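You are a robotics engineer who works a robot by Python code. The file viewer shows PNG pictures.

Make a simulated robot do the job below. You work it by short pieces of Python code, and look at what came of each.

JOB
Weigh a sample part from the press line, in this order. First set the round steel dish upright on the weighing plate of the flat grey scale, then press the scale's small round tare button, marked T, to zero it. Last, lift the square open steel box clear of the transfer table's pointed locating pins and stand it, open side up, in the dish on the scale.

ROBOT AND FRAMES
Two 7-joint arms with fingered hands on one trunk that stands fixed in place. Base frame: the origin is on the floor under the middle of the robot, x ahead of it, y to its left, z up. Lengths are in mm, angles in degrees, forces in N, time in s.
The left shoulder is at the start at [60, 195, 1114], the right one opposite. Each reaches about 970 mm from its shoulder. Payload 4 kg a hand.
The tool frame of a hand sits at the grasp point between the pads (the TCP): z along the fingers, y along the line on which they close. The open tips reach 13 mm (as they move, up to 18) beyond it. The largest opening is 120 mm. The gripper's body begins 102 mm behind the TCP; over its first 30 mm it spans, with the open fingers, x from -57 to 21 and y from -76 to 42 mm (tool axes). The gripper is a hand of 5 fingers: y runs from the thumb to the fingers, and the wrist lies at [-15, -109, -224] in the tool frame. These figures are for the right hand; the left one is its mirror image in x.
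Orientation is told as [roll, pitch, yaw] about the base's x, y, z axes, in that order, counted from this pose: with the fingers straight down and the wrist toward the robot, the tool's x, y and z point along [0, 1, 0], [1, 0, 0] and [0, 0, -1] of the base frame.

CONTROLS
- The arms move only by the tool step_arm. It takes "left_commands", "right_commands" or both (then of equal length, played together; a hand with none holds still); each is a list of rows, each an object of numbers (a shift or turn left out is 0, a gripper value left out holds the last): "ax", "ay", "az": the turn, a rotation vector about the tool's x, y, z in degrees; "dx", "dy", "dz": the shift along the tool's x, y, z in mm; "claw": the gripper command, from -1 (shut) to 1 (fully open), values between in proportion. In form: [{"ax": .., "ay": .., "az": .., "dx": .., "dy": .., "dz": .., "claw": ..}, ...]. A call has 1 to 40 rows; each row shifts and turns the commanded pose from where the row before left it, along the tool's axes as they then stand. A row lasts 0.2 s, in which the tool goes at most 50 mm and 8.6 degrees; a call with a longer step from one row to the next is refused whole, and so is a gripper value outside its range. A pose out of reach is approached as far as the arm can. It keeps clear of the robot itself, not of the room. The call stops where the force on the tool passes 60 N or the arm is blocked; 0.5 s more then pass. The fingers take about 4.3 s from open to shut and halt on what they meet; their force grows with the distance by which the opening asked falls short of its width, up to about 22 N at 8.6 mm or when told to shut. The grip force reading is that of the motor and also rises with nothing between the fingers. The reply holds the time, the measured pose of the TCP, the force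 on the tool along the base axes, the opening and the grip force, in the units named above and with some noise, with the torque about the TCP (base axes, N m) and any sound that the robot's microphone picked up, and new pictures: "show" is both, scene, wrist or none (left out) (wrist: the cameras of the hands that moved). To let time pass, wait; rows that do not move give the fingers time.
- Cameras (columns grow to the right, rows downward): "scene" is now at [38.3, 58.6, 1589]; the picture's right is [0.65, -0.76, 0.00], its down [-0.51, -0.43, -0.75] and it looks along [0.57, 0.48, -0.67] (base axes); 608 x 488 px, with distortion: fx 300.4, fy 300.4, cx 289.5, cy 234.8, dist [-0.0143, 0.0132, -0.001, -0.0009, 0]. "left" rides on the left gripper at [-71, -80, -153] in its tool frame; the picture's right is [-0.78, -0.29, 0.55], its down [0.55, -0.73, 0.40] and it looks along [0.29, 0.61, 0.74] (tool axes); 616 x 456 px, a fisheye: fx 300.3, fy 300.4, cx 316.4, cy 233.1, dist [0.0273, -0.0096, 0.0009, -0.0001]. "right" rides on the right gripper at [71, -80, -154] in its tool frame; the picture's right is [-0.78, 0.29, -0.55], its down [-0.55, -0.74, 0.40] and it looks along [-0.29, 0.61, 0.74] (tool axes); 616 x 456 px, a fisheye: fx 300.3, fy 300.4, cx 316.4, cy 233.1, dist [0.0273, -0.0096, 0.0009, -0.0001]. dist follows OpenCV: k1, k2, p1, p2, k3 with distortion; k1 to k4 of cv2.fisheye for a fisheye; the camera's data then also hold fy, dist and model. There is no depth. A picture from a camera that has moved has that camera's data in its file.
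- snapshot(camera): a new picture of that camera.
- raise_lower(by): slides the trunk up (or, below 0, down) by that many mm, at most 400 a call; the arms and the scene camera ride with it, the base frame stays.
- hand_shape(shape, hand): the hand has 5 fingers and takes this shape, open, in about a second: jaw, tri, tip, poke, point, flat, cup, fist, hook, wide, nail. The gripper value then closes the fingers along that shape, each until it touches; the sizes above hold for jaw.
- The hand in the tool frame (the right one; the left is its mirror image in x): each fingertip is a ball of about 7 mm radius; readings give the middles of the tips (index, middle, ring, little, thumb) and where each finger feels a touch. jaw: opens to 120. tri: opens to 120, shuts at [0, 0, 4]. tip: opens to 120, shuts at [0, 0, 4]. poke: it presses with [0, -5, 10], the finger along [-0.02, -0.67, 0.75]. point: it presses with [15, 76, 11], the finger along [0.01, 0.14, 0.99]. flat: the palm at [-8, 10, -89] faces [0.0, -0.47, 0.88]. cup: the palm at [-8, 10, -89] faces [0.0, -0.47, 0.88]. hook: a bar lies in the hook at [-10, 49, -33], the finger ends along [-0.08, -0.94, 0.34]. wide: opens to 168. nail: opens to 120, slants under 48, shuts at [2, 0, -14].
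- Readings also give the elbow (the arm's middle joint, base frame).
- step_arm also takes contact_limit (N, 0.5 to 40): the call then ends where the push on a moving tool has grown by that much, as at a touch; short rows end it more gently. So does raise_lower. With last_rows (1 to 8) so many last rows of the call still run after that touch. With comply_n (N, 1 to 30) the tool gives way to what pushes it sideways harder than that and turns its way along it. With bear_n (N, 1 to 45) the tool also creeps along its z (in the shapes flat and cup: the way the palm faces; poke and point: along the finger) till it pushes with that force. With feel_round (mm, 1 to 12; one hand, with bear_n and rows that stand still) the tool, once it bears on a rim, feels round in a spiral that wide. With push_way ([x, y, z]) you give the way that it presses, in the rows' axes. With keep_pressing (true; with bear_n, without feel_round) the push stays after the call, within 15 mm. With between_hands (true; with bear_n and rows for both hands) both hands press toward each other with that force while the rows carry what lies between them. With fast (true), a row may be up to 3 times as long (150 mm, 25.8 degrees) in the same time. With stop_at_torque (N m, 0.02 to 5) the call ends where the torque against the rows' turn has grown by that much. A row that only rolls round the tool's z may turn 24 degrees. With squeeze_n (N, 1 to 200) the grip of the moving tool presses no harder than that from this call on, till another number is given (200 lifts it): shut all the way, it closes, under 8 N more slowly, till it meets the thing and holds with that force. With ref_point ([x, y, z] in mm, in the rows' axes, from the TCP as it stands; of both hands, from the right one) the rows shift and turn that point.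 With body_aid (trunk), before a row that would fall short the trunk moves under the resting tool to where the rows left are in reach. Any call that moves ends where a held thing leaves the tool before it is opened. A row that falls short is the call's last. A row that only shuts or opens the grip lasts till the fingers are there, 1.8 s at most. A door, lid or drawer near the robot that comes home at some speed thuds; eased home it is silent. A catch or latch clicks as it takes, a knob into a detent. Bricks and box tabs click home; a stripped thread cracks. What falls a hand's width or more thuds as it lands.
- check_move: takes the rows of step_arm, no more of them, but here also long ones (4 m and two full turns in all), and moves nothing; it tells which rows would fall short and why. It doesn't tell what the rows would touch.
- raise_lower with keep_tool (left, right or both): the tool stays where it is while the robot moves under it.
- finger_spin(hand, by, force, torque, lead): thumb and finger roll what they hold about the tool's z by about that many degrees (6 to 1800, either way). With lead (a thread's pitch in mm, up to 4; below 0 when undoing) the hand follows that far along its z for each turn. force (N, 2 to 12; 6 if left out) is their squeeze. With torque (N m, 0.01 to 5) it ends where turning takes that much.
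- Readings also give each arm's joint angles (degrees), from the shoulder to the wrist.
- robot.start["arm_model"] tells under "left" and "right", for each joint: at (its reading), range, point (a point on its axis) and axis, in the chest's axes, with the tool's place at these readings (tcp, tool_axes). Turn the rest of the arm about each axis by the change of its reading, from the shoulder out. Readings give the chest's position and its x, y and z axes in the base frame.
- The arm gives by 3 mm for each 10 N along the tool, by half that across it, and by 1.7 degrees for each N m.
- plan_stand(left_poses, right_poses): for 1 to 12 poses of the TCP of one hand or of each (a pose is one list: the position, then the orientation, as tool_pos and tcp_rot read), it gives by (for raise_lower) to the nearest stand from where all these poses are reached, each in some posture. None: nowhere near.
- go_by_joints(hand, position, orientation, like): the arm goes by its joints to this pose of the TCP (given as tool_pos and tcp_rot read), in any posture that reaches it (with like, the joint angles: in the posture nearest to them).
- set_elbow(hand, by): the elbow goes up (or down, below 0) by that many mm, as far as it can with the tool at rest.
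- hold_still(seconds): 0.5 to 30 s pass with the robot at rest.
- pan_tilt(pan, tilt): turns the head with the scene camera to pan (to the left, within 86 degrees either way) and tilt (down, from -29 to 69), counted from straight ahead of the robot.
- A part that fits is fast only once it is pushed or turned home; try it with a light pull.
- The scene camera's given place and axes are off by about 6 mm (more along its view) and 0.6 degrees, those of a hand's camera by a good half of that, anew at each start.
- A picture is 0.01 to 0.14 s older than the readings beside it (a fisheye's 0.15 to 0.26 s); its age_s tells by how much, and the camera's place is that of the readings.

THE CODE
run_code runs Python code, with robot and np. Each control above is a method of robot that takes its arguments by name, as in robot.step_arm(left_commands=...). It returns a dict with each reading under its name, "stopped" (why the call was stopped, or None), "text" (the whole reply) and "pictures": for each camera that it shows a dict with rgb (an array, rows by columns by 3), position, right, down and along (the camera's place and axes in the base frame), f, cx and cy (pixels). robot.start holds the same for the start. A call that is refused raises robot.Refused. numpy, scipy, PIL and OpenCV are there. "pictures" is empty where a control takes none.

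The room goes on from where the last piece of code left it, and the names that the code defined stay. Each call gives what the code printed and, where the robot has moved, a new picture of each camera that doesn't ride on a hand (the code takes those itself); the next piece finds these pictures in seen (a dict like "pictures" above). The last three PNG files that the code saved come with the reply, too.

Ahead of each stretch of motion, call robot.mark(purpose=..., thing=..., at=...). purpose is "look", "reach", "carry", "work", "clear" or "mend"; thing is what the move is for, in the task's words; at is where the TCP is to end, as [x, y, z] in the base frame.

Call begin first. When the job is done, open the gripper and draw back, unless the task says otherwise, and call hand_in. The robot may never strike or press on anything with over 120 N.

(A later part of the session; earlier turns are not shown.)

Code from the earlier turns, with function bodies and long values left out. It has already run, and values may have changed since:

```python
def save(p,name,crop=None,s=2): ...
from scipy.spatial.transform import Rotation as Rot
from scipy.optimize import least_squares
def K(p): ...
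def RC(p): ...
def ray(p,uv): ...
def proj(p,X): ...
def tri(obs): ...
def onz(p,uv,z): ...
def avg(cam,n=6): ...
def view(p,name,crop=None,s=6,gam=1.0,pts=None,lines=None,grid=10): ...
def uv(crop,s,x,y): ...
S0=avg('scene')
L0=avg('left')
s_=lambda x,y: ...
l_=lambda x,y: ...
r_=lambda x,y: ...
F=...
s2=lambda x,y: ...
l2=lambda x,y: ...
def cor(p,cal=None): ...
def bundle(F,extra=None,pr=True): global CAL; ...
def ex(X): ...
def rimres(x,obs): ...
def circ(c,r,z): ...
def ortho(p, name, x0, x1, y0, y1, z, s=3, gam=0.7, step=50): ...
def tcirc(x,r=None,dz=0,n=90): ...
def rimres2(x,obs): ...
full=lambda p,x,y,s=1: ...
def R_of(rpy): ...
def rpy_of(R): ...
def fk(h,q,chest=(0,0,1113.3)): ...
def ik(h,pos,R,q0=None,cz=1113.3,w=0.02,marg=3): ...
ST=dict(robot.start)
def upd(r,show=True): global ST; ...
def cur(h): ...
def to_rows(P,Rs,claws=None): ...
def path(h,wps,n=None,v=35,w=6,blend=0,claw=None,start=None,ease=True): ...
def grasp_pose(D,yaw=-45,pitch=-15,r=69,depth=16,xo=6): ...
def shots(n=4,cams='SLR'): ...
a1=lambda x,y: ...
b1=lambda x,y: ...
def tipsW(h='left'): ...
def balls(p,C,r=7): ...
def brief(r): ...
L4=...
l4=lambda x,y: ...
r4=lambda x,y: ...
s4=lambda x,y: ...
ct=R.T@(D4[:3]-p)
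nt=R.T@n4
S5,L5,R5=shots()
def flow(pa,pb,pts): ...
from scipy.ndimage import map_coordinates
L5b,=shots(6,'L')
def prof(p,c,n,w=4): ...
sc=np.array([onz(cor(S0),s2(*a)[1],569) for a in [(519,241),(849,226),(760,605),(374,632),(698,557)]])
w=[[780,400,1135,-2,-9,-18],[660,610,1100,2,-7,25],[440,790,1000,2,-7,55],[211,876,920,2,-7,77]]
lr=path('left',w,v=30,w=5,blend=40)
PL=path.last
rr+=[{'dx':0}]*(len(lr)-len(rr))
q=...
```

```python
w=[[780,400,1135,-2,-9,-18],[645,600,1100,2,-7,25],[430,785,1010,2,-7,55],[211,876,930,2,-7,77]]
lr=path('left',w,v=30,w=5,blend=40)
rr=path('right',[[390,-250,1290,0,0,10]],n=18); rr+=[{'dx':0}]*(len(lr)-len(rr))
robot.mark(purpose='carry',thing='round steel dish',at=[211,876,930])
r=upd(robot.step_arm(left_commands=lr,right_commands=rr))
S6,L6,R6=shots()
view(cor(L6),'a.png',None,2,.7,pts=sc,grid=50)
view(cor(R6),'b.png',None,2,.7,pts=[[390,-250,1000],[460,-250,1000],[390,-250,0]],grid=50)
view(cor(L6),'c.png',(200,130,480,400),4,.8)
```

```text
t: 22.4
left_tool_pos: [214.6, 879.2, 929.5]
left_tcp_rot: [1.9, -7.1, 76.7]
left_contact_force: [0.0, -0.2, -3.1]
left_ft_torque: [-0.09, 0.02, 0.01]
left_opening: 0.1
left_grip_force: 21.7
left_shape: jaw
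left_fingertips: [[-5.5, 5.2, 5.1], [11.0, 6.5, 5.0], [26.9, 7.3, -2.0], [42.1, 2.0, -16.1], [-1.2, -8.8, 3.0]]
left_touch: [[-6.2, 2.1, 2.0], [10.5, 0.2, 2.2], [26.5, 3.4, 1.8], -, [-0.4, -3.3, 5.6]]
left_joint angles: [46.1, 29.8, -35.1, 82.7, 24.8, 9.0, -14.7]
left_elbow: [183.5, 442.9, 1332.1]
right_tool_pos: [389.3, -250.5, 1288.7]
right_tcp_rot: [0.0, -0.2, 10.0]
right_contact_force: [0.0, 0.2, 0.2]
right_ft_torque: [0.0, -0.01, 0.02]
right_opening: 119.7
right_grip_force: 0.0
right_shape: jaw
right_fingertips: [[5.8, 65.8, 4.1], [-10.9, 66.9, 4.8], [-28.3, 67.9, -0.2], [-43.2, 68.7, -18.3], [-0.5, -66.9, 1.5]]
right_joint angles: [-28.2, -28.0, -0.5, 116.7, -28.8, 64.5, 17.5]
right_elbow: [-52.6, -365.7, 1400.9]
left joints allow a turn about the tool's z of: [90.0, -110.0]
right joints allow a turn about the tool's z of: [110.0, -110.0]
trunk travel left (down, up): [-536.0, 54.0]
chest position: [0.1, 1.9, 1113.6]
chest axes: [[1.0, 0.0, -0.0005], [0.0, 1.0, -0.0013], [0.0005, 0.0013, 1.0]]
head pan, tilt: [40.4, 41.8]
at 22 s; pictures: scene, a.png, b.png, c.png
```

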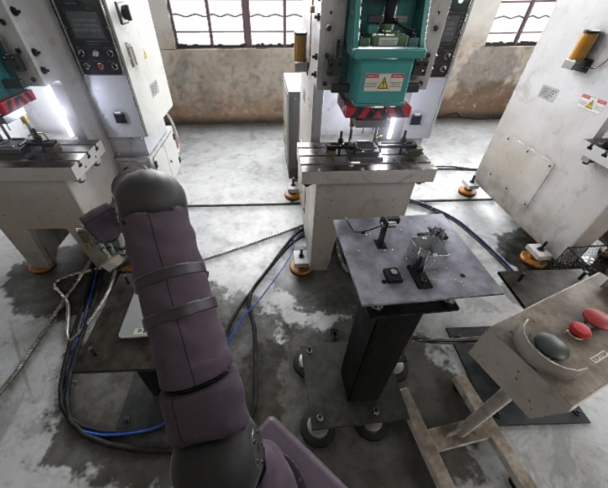

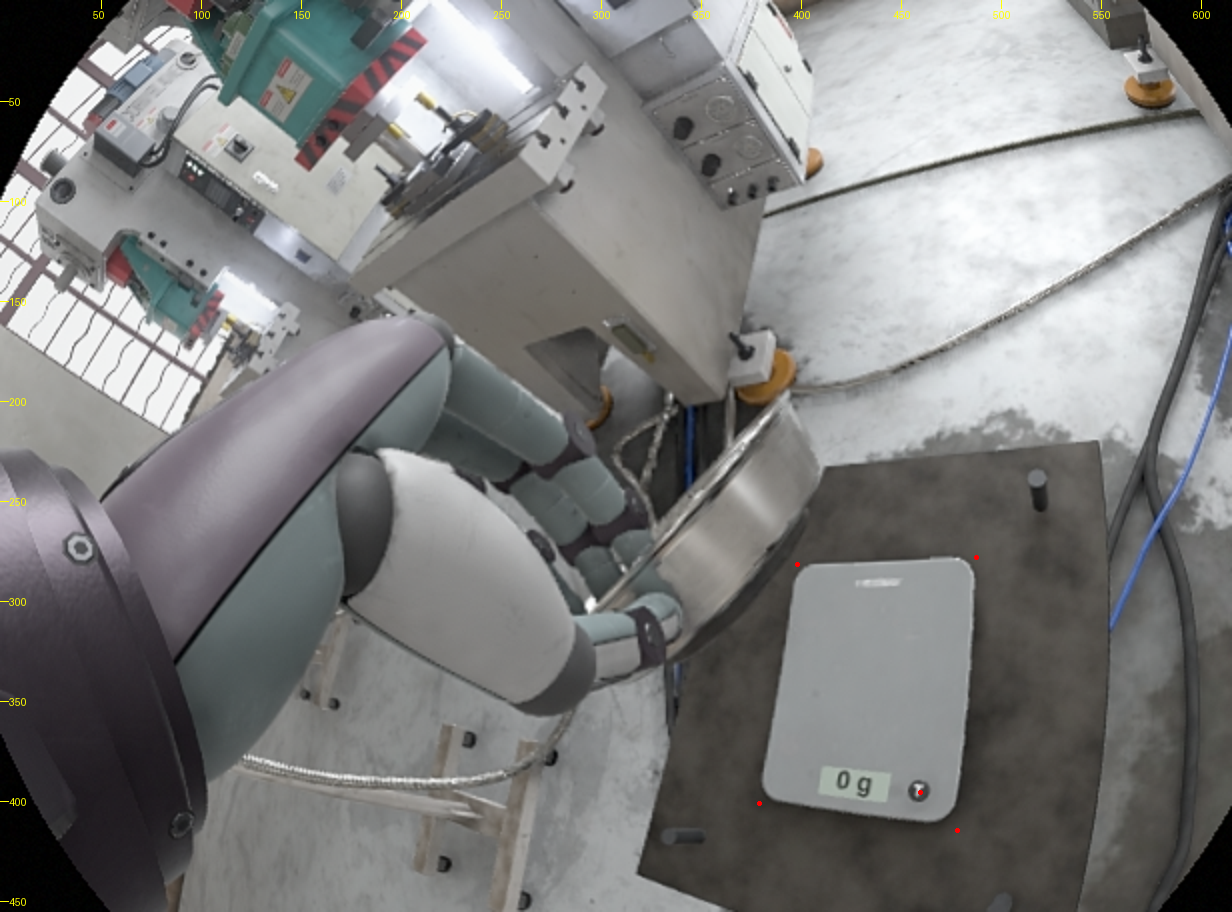

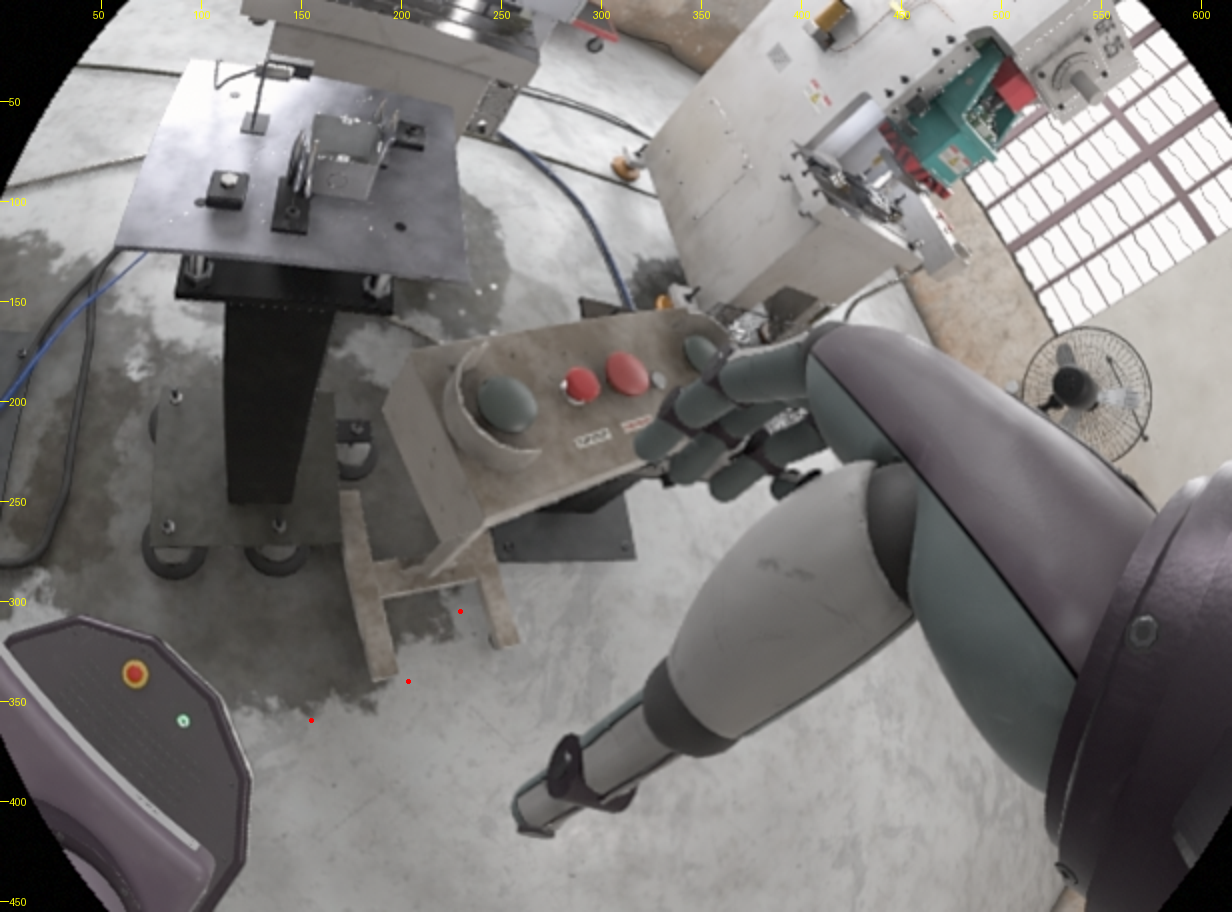

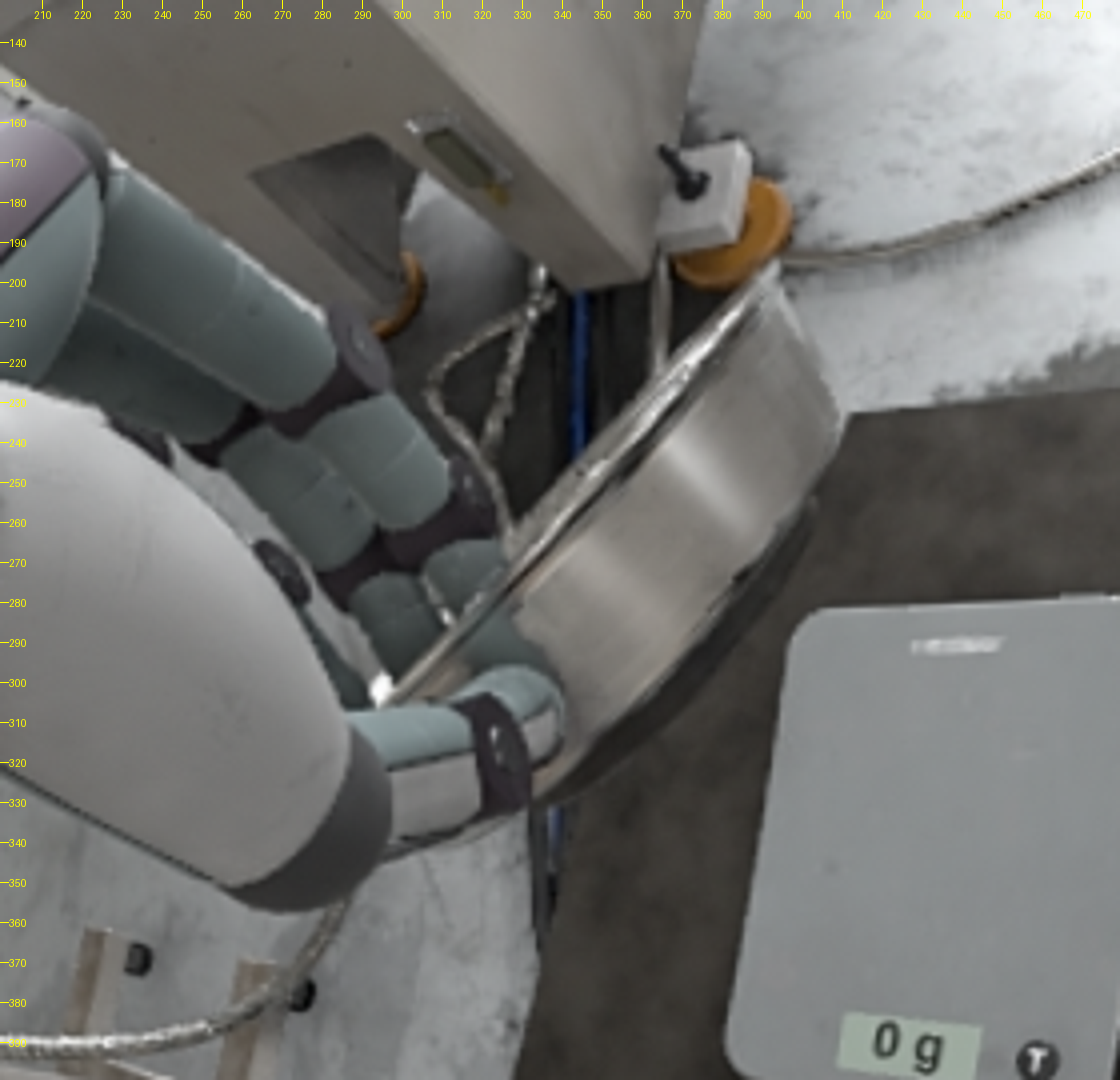

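```python
view(L6,'a.png',(360,210,570,456),4.5,.8)
view(S6,'b.png',(65,190,165,290),10,.7)
```

```text
at 22 s; pictures: a.png, b.png
```

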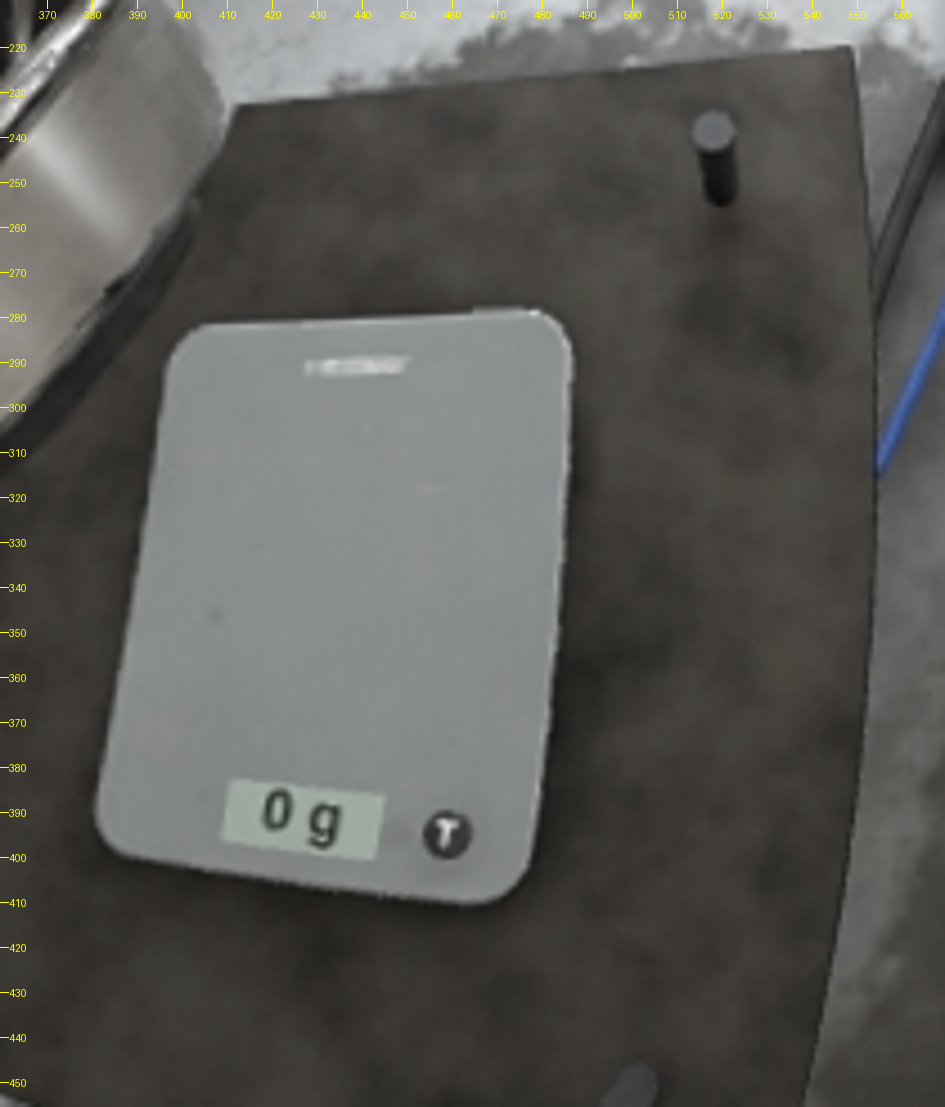

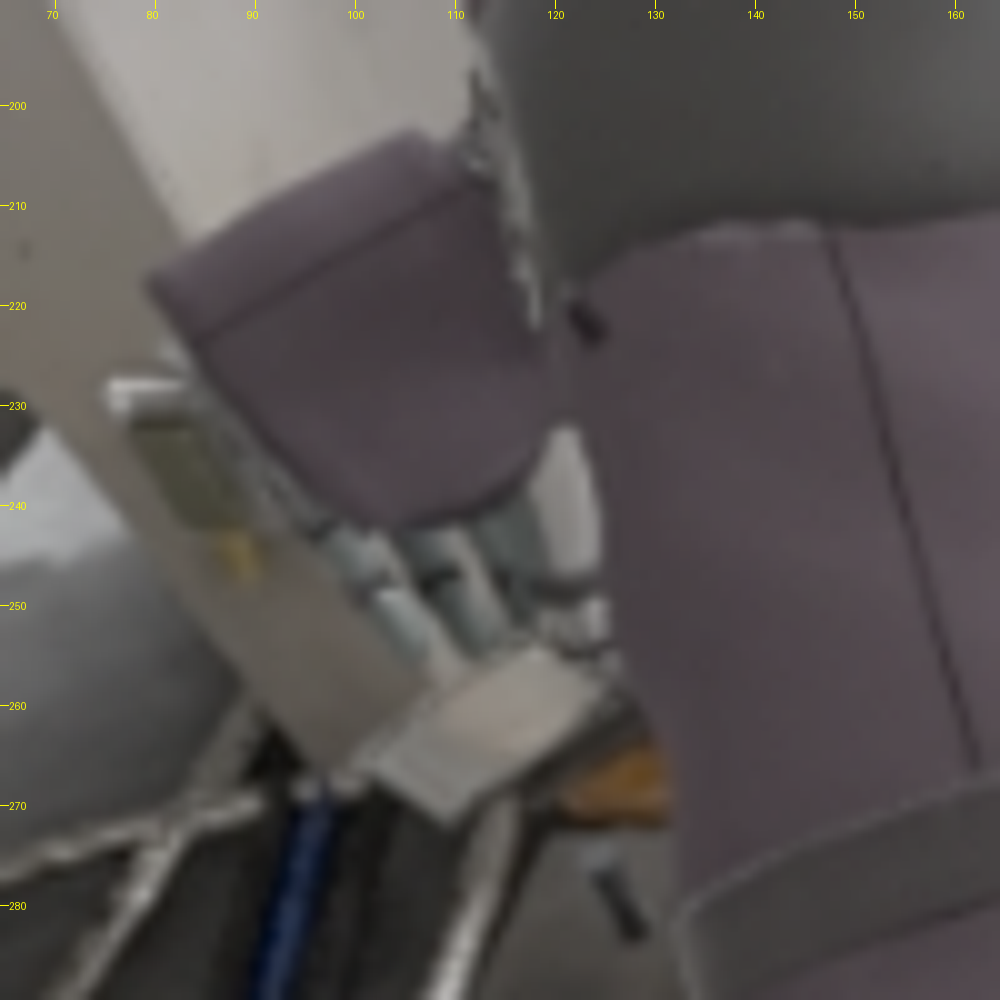

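```python
a6=lambda x,y:(L6,uv((360,210),4.5,x,y)); l6=lambda x,y:(L6,uv((200,130),4,x,y)); s6=lambda x,y:(S6,uv((65,190),10,x,y))
for k,o in {'btn':a6(447,833),'logo':a6(357,366),'pFR':a6(714,131),'dispFR':a6(386,795)}.items(): F[k].append(o)
F['sFR']=[s2(1110,89),a6(852,45)]
X=bundle(F,ex,pr=False)
for k in ('btn','logo','pFR','dispFR','sFR','sNR','tabF','tabN','hole1'): print(k,X[k].round(1),[(proj(cor(p),X[k])-u).round(1).tolist() for p,u in F[k]])
ZS=(X['logo'][2]+X['dispFR'][2])/2
sc=np.array([onz(cor(L6),a6(*a)[1],ZS) for a in [(170,325),(574,304),(524,912),(88,851),(447,833)]]); print(sc.round(1),sc[:4].mean(0))
rim6=[l6(*a) for a in [(385,700),(450,638),(520,570),(600,480),(680,385),(750,300),(779,262),(690,345),(600,440),(520,530)]]+[s6(*a) for a in [(350,757),(450,690),(520,652)]]
bot6=[l6(*a) for a in [(842,425),(820,490),(750,570),(660,690),(570,775)]]+[s6(*a) for a in [(447,825),(530,762),(610,700)]]
def botx(x,r=64.5,h=28):
    return np.r_[x[:3]+Rot.from_rotvec(np.radians([x[4],x[5],0])).apply([0,0,-h]),r,x[4:]]
def fitdish(rimo,boto,x0):
    f=lambda y:np.r_[y[:3],74.2,y[3:]]
    s=least_squares(lambda y:np.r_[rimres2(f(y),rimo),0.5*rimres2(botx(f(y)),boto) if boto else []],x0,loss='soft_l1'); print(f(s.x).round(1),s.fun.round(1)); return f(s.x)
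def nrm(x): return Rot.from_rotvec(np.radians([x[4],x[5],0])).apply([0,0,1])
D6=fitdish(rim6,bot6,[222,935,890,-42,10]); p,R=cur('left')
ct=R.T@(D6[:3]-p); nt=R.T@nrm(D6); print('in tool',ct,nt,'tilt',np.degrees(np.arccos(nrm(D6)[2])))
print('tips depth',(tipsW()-D6[:3])@nrm(D6), 'lowest',tcirc(D6,63,-31)[:,2].min())
ln=[tcirc(D6),tcirc(botx(D6))]
view(cor(L6),'a.png',(200,130,480,400),4,.8,lines=ln); view(cor(S6),'b.png',(65,190,165,290),8,.7,lines=ln)
for ps in ([[211,880,585,0,-15,77]],[[227,948,600,0,-8,80]],[[227,948,600,0,0,80]],[[713,149,1030,0,0,46]],[[713,149,1030,0,-8,46],[713,149,1140,0,-8,46]]): print(ps,robot.plan_stand(left_poses=ps)['text'])
```

```text
{'S': array([ 0.53,  0.32, -0.24, -1.26, -1.01,  4.9 ]), 'L': array([-0.04,  0.07, -0.25,  1.8 ,  1.45, -3.87]), 'R': array([ 0.04,  0.1 ,  0.23,  0.67,  0.51, -6.01])}
btn [189.8 834.8 570.6] [[-0.0, 0.0], [-0.0, 0.2], [0.1, -0.0]]
logo [274.5 998.5 569.1] [[0.3, 0.0], [0.0, 0.4], [0.0, -0.1]]
pFR [429.  946.  597.2] [[0.2, -0.5], [0.1, -0.0], [-0.1, 0.1]]
dispFR [180.2 860.5 569.1] [[-0.1, 0.1], [-0.2, -0.2], [0.0, 0.1]]
sFR [512.2 941.8 549.3] [[0.0, -0.1], [-0.0, 0.0]]
sNR [185.1 634.7 550.4] [[0.2, 0.0], [-0.0, 0.1]]
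tabF [ 736.1  173.3 1051.9] [[0.0, 0.1], [0.2, 0.0], [-0.0, -0.2], [0.0, 0.0]]
tabN [ 690.8  126.3 1051.8] [[0.4, 0.1], [-0.2, 0.1], [0.0, -0.2], [0.1, 0.1]]
hole1 [ 720.9   49.7 1002.5] [[0.0, 0.0], [0.1, 0.3], [0.1, -0.2]]
[[ 228.6 1073.8  569.1]
 [ 350.6  951.5  569.1]
 [ 194.   794.8  569.1]
 [  73.9  915.   569.1]
 [ 189.4  835.1  569.1]] [211.79818208 933.74848786 569.05752783]
[223.3 928.7 892.5  74.2 -44.4  -4.3] [-2.3 -1.4  0.   0.1 -0.1  0.1  0.5 -0.   0.6  0.5 -0.9  0.5  1.4 -0.6
  0.9 -0.5  0.6  0.1 -0.4  0.5  0.4]
in tool [ 1.47471633 45.1824558  42.94782374] [ 0.24711918  0.74803773 -0.61593155] tilt 44.646045523691384
tips depth [ -8.32030298  -3.20879436   5.63035156  14.10659789 -16.43676247] lowest 826.2277108522467
[[211, 880, 585, 0, -15, 77]] by: -200.0
[[227, 948, 600, 0, -8, 80]] by: -300.0
[[227, 948, 600, 0, 0, 80]] by: -200.0
[[713, 149, 1030, 0, 0, 46]] by: 0.0
[[713, 149, 1030, 0, -8, 46], [713, 149, 1140, 0, -8, 46]] by: 0.0
at 22 s; pictures: scene, a.png, b.png
```

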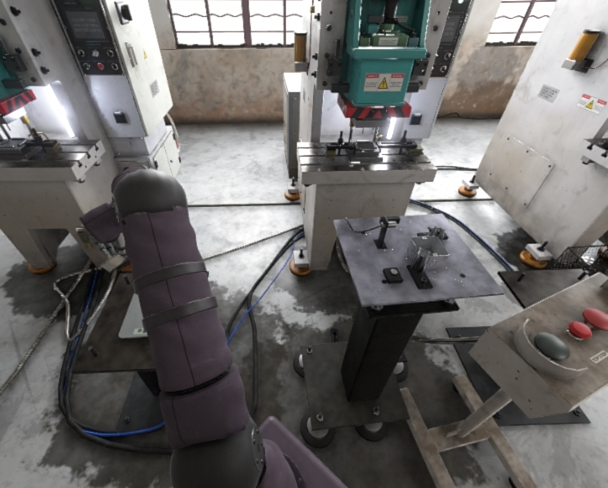

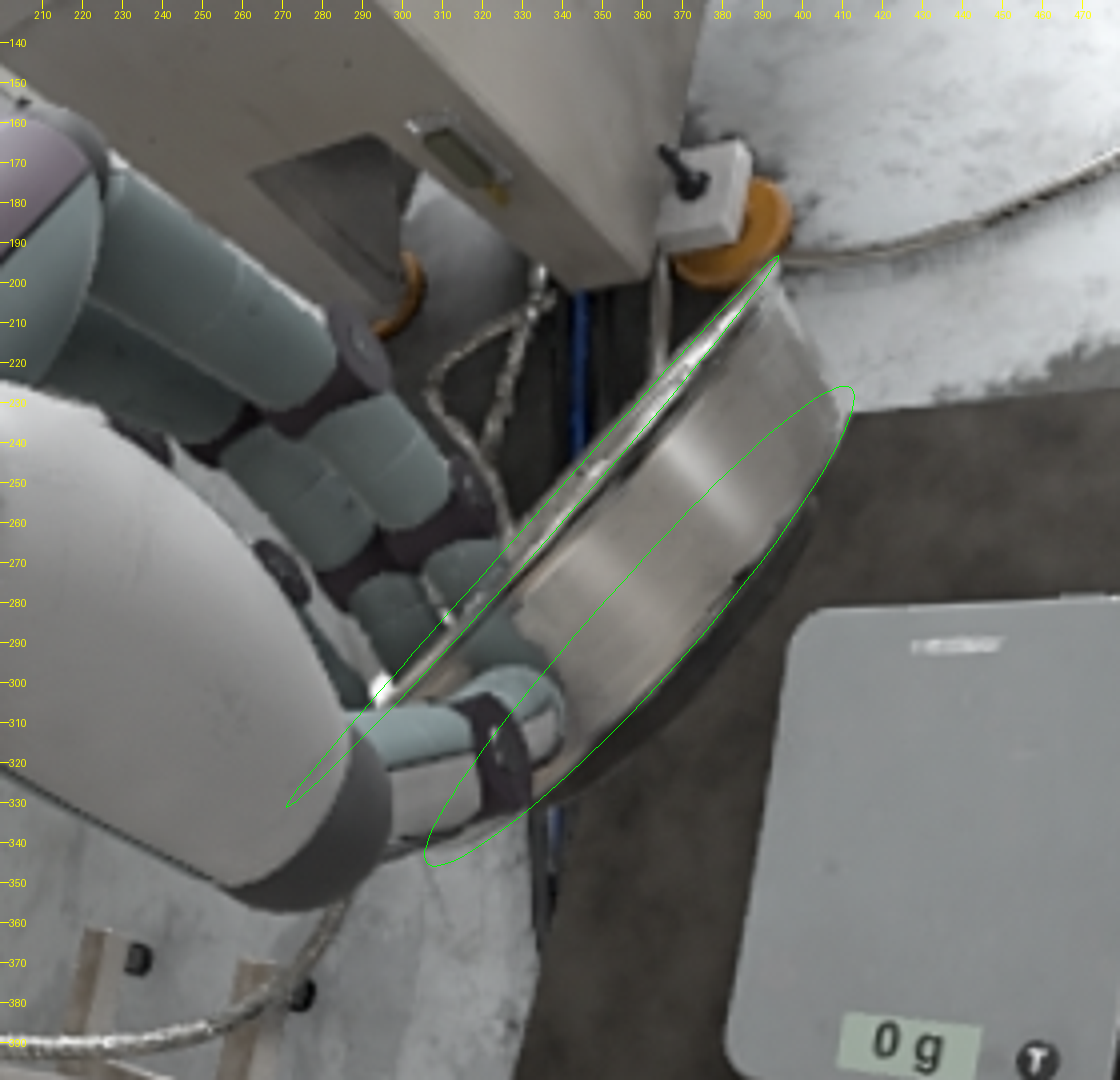

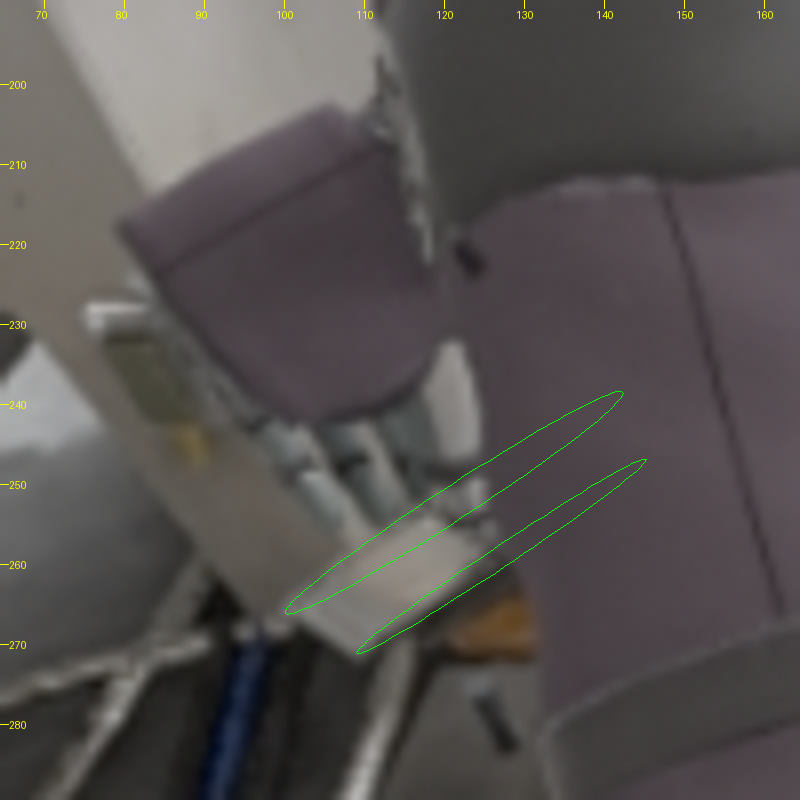

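```python
CT=np.array([223.8,945.8,ZS])
robot.mark(purpose='carry',thing='round steel dish',at=[215,879,710])
r=brief(robot.raise_lower(by=-220))
S7,L7=shots(3,'SL')
view(cor(L7),'a.png',(200,130,480,400),4,.8); view(cor(S7),'b.png',(65,190,165,290),10,.7)
view(cor(L7),'c.png',None,2,.8,pts=np.r_[sc,[X['logo'],X['pFR'],CT]],grid=50)
```

```text
t: 25.9
left_tool_pos: [214.7, 879.0, 710.1]
left_tcp_rot: [1.9, -7.1, 76.7]
left_contact_force: [0.0, -0.5, -2.5]
left_ft_torque: [-0.13, 0.07, 0.03]
left_opening: 1.1
left_grip_force: 21.9
left_shape: jaw
left_fingertips: [[-5.5, 6.2, 3.4], [10.9, 4.5, 3.8], [27.1, 8.8, -1.0], [42.1, 2.0, -16.1], [-1.2, -8.8, 3.0]]
left_touch: [[-5.6, 2.5, 2.3], [11.0, 1.2, 1.6], [25.2, 3.2, 1.2], -, [0.4, -4.0, 5.3]]
left_joint angles: [45.3, 30.3, -36.8, 81.9, 28.9, 10.0, -18.1]
left_elbow: [191.1, 447.7, 1110.5]
trunk travel left (down, up): [-316.0, 274.0]
chest position: [0.0, 2.0, 893.8] 
stopped: None
at 26 s; pictures: scene, a.png, b.png, c.png
```

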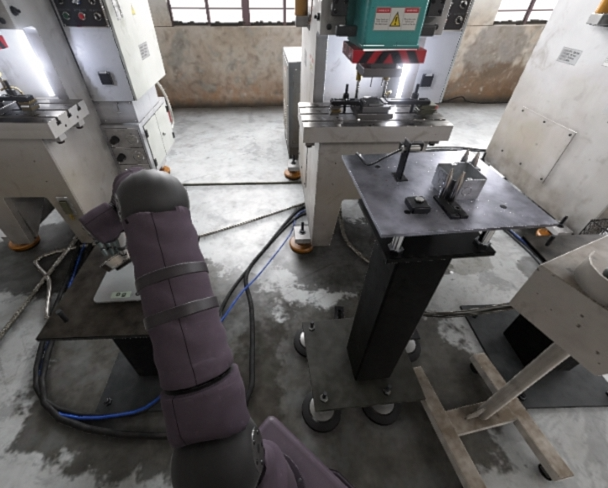

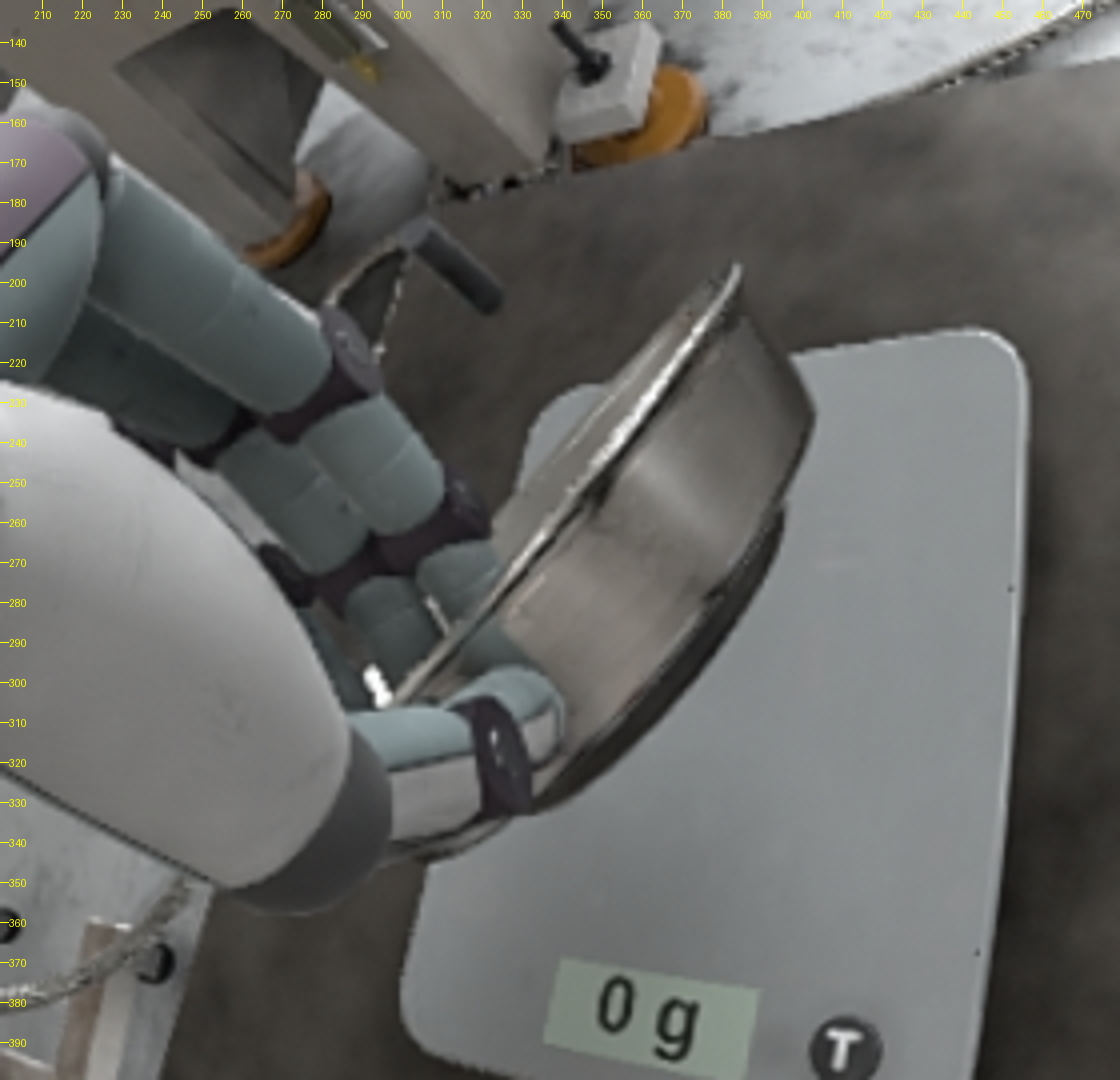

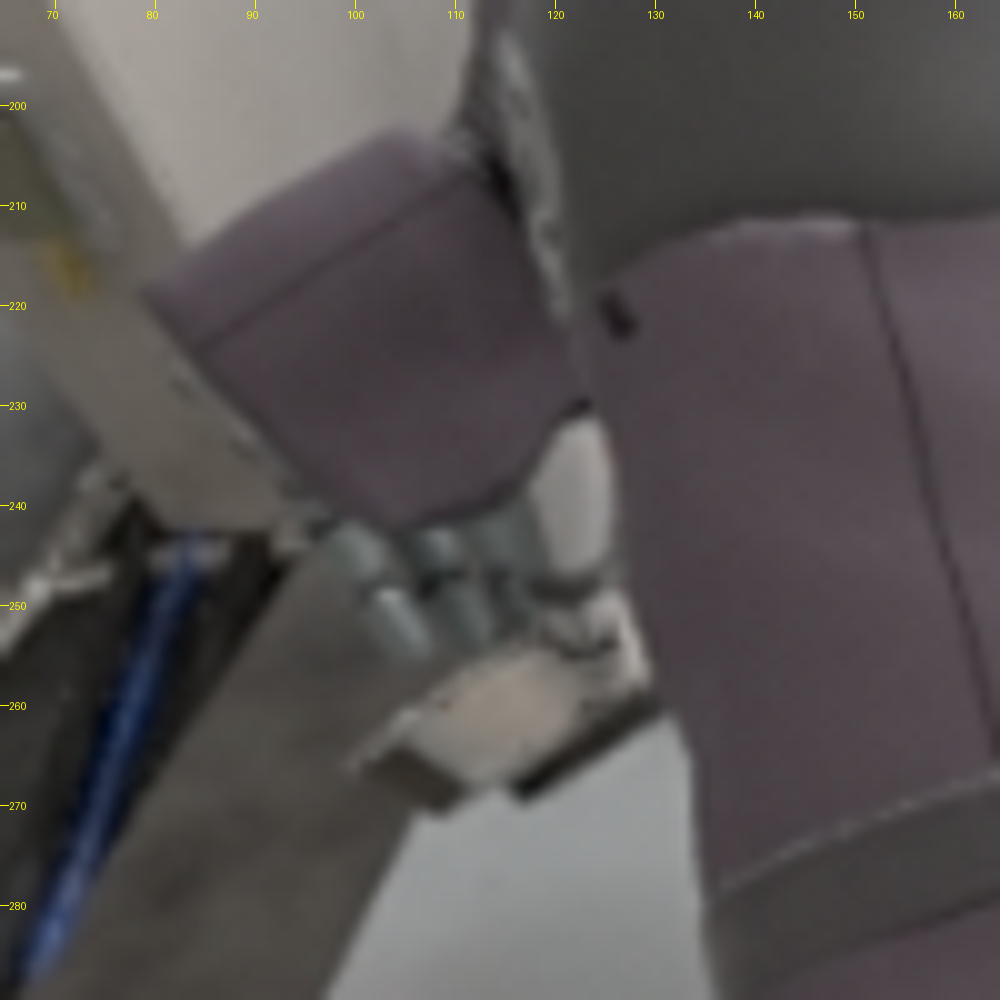

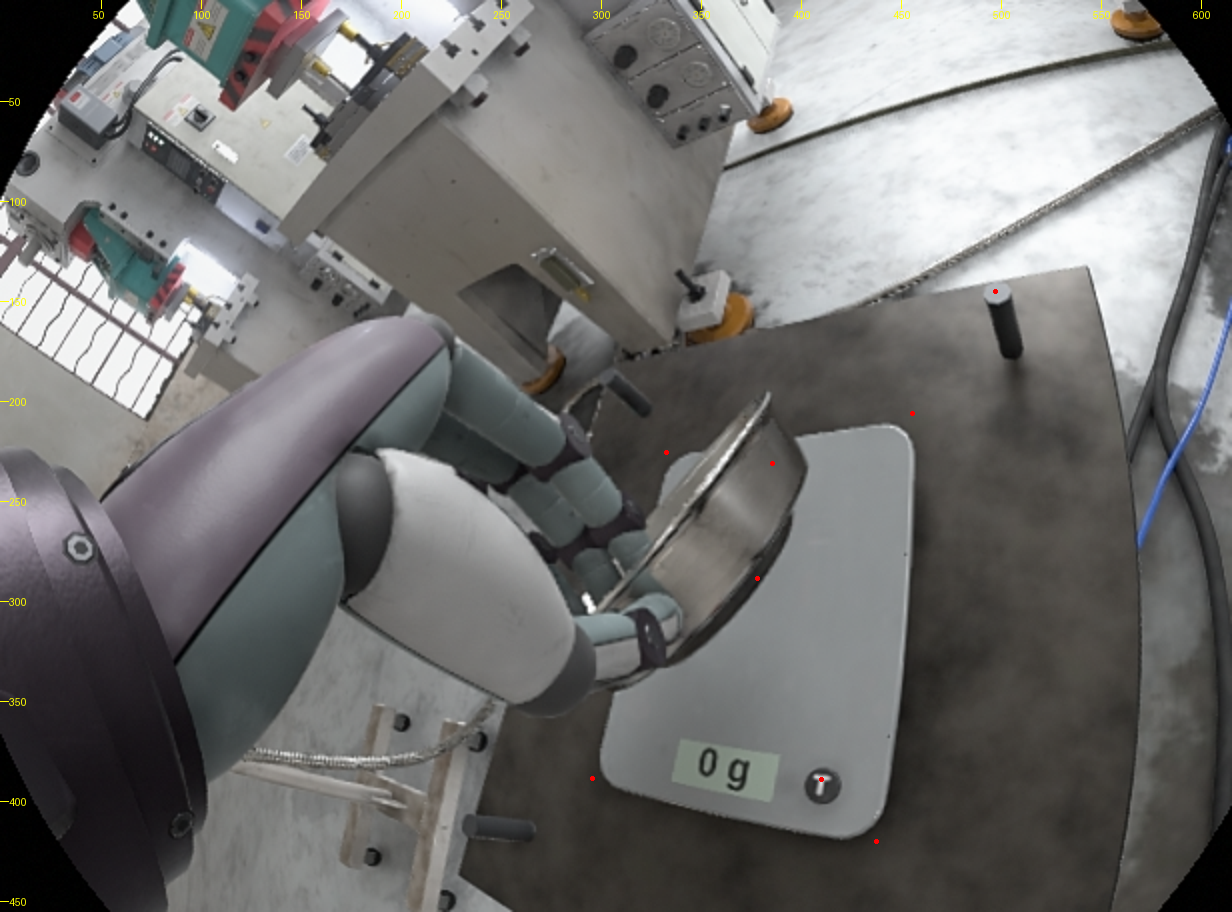

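```python
l7=lambda x,y:(L7,uv((200,130),4,x,y)); s7=lambda x,y:(S7,uv((65,190),10,x,y)); f7=lambda x,y:(L7,uv((0,0),2,x,y))
for k,o in {'btn':l7(845,1051),'dispFR':l7(761,990),'pFR':f7(997,294),'sFR':f7(1088,266)}.items(): F[k].append(o)
X=bundle(F,ex,pr=False)
for k in ('btn','logo','pFR','dispFR','sFR','sNR','tabF','tabN','hole1'): print(k,X[k].round(1),[(proj(cor(p),X[k])-u).round(1).tolist() for p,u in F[k]])
ZS=(X['logo'][2]+X['dispFR'][2])/2
sc=np.array([onz(cor(L6),a6(*a)[1],ZS) for a in [(170,325),(574,304),(524,912),(88,851),(447,833)]]); print(sc[:4].mean(0))
CT=sc[:4].mean(0)+17*np.array([.704,.71,0])
rim7=[l7(*a) for a in [(395,698),(450,640),(520,565),(600,465),(680,355),(738,263),(680,312),(600,392),(520,490)]]+[s7(*a) for a in [(345,768),(420,700),(500,650)]]
bot7=[l7(*a) for a in [(816,415),(790,490),(720,595),(640,695),(560,785)]]+[s7(*a) for a in [(440,817),(520,780),(600,720)]]
D7=fitdish(rim7,bot7,[222,930,672,-44,-8]); p,R=cur('left')
n=nrm(D7); print('in tool',R.T@(D7[:3]-p),R.T@n,'tilt',np.degrees(np.arccos(n[2])))
print('tips depth',(tipsW()-D7[:3])@n,'radii',np.linalg.norm(np.cross(tipsW()-D7[:3],n),axis=1))
C=tcirc(D7,61.5,-28,721); Pc0=C[C[:,2].argmin()]; print('lowest',Pc0-[0,0,3])
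u=np.array([n[0],n[1],0]);u/=np.linalg.norm(u); tilt=np.arccos(n[2]); ax=np.cross(n,[0,0,1]);ax/=np.linalg.norm(ax)
Pct=CT+61.5*u+[0,0,3]
w=[]
for s in np.linspace(0,1,7):
    w.append([*(Pct+Rot.from_rotvec(ax*tilt*s).apply(p-Pc0)),*rpy_of(Rot.from_rotvec(ax*np.radians(14)*s).as_matrix()@R)])
print(np.round(w,1))
ln=[tcirc(D7),tcirc(botx(D7))]
view(cor(L7),'a.png',(200,130,480,400),4,.8,lines=ln+[circ(CT,63,ZS)])
print(robot.check_move(left_commands=path('left',w,v=10))['text'])
```

```text
{'S': array([ 0.46,  0.4 , -0.2 , -1.3 , -1.4 ,  4.36]), 'L': array([-0.06,  0.17, -0.17,  1.97, -0.01, -3.48]), 'R': array([-0.02,  0.14,  0.28,  1.51,  1.19, -5.64])}
btn [189.9 833.1 570.9] [[-0.1, 0.0], [0.2, 0.3], [0.3, 1.2], [-0.1, -0.6]]
logo [275.7 999.  567.7] [[0.2, -0.2], [-0.2, 0.3], [0.1, 0.1]]
pFR [431.2 946.9 593.8] [[0.3, -0.5], [-0.0, -0.2], [-0.0, 0.3], [-0.1, -0.0]]
dispFR [180.2 859.7 567.7] [[-0.2, 0.3], [-0.0, -0.1], [0.0, 1.0], [0.0, -0.5]]
sFR [516.  942.6 544. ] [[0.4, -0.1], [0.3, 0.2], [-0.4, -0.1]]
sNR [185.3 633.9 549.5] [[0.1, 0.0], [-0.0, 0.1]]
tabF [ 736.2  171.6 1051.8] [[0.0, 0.1], [0.2, -0.1], [-0.0, -0.2], [0.0, 0.0]]
tabN [ 690.6  124.8 1051.8] [[0.4, 0.1], [-0.1, 0.0], [0.0, -0.1], [0.1, 0.1]]
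hole1 [ 720.8   48.  1002.2] [[-0.0, 0.1], [0.1, 0.2], [0.1, -0.2]]
[212.85932651 934.3843701  567.7035531 ]
[217.2 927.4 678.3  74.2 -41.8  -5.4] [-0.8 -0.3  0.7  0.4 -0.4 -0.  -0.3  0.9 -0.1 -0.3  0.   0.5 -0.   0.4
  0.  -0.1  0.3 -0.3 -1.  -0.7]
in tool [ 7.43566234 43.34301987 37.75086839] [ 0.25898381  0.71480724 -0.64959834] tilt 42.17182528334826
tips depth [ -7.58595944  -4.81363667   5.57364413  14.40664691 -16.9345983 ] radii [51.66595266 51.48079443 55.23106635 74.85470025 60.94515091]
lowest [213.65408475 953.90823843 613.22098545]
[[218.  932.5 664.6   1.9  -7.1  76.7]
 [219.4 921.7 654.8   2.7  -9.3  76.6]
 [220.6 912.1 643.7   3.6 -11.5  76.4]
 [221.7 904.  631.5   4.4 -13.6  76.2]
 [222.5 897.4 618.4   5.3 -15.8  76. ]
 [223.2 892.4 604.6   6.2 -18.   75.8]
 [223.6 889.1 590.3   7.1 -20.2  75.5]]
every row is in reach
left fingertips at the last pose, as now bent (base frame): [[230.0, 895.0, 587.0], [214.0, 898.0, 589.0], [199.0, 902.0, 596.0], [183.0, 894.0, 610.0], [223.0, 883.0, 584.0]]
at 26 s; pictures: scene, a.png
```

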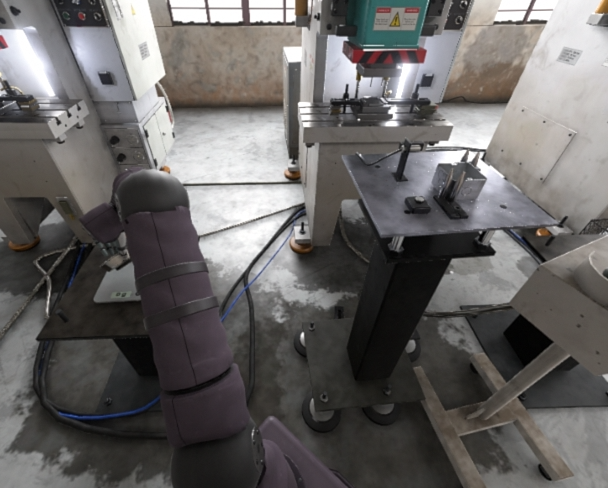

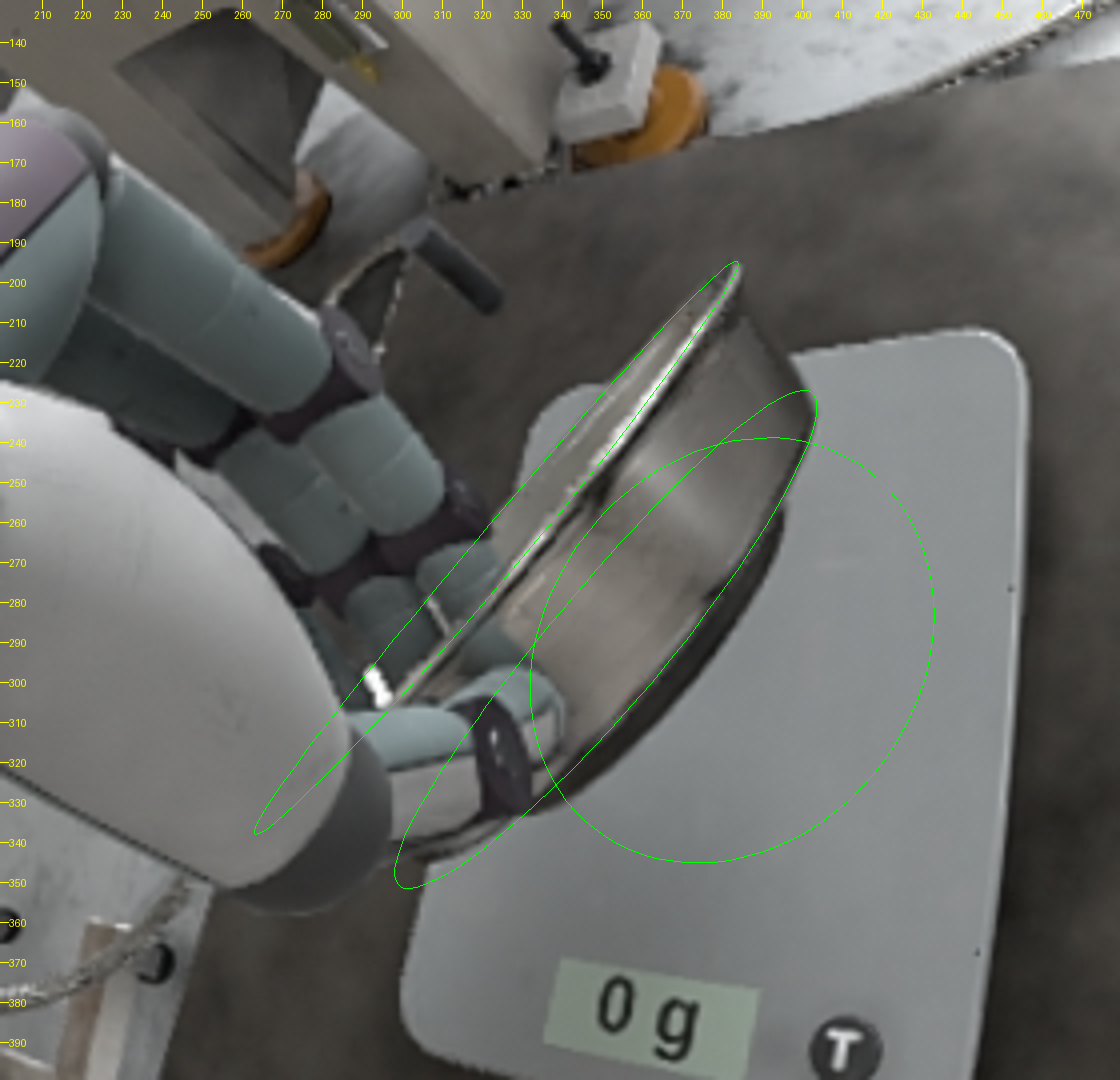

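```python
def fitdish2(rimo,boto,x0):
    f=lambda y:np.r_[y[:3],74.2,y[3:]]; T=tipsW()[[0,1,4]]
    def res(y):
        x=f(y); n=nrm(x); dep=-(T-x[:3])@n; rad=np.linalg.norm(np.cross(T-x[:3],n),axis=1)
        return np.r_[rimres2(x,rimo),0.5*rimres2(botx(x),boto) if boto else [],(rad-(71-dep*0.22+np.array([-6,-6,6.5])))/1.0]
    s=least_squares(res,x0); print(f(s.x).round(1),s.fun.round(1)); return f(s.x)
D7=fitdish2(rim7,bot7,[217,936,670,-42,-6]); n=nrm(D7)
print('tips depth',(tipsW()-D7[:3])@n)
C=tcirc(D7,61.5,-28,721); Pc0=C[C[:,2].argmin()]; print('lowest',Pc0-[0,0,3])
u=np.array([n[0],n[1],0]);u/=np.linalg.norm(u); tilt=np.arccos(n[2]); ax=np.cross(n,[0,0,1]);ax/=np.linalg.norm(ax)
Pct=CT+61.5*u+[0,0,3]
w=[]
for s in np.linspace(0,1,7):
    w.append([*(Pct+Rot.from_rotvec(ax*tilt*s).apply(p-Pc0)),*rpy_of(Rot.from_rotvec(ax*np.radians(14)*s).as_matrix()@R)])
print(np.round(w,1))
view(cor(L7),'a.png',(200,130,480,400),4,.8,lines=[tcirc(D7),tcirc(botx(D7))])
```

```text
[219.8 936.  669.6  74.2 -41.6  -5.7] [-1.  -0.6  0.4  0.1 -0.7 -0.7 -0.5  0.8 -0.   0.2 -0.7 -0.2  0.3  1.2
  1.1  1.2  1.8 -0.1 -0.8 -0.6  0.2 -0.2 -0.6]
tips depth [ -6.4288437   -3.59168664   6.85099512  15.80452935 -15.70421052]
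lowest [215.89286367 962.72726621 604.61226994]
[[215.3 923.7 673.2   1.9  -7.1  76.7]
 [216.9 911.9 662.3   2.8  -9.3  76.6]
 [218.3 901.5 650.1   3.6 -11.4  76.4]
 [219.5 892.7 636.7   4.5 -13.6  76.2]
 [220.5 885.6 622.4   5.4 -15.8  76. ]
 [221.2 880.3 607.2   6.3 -18.   75.7]
 [221.7 876.8 591.5   7.2 -20.1  75.4]]
at 26 s; pictures: a.png
```

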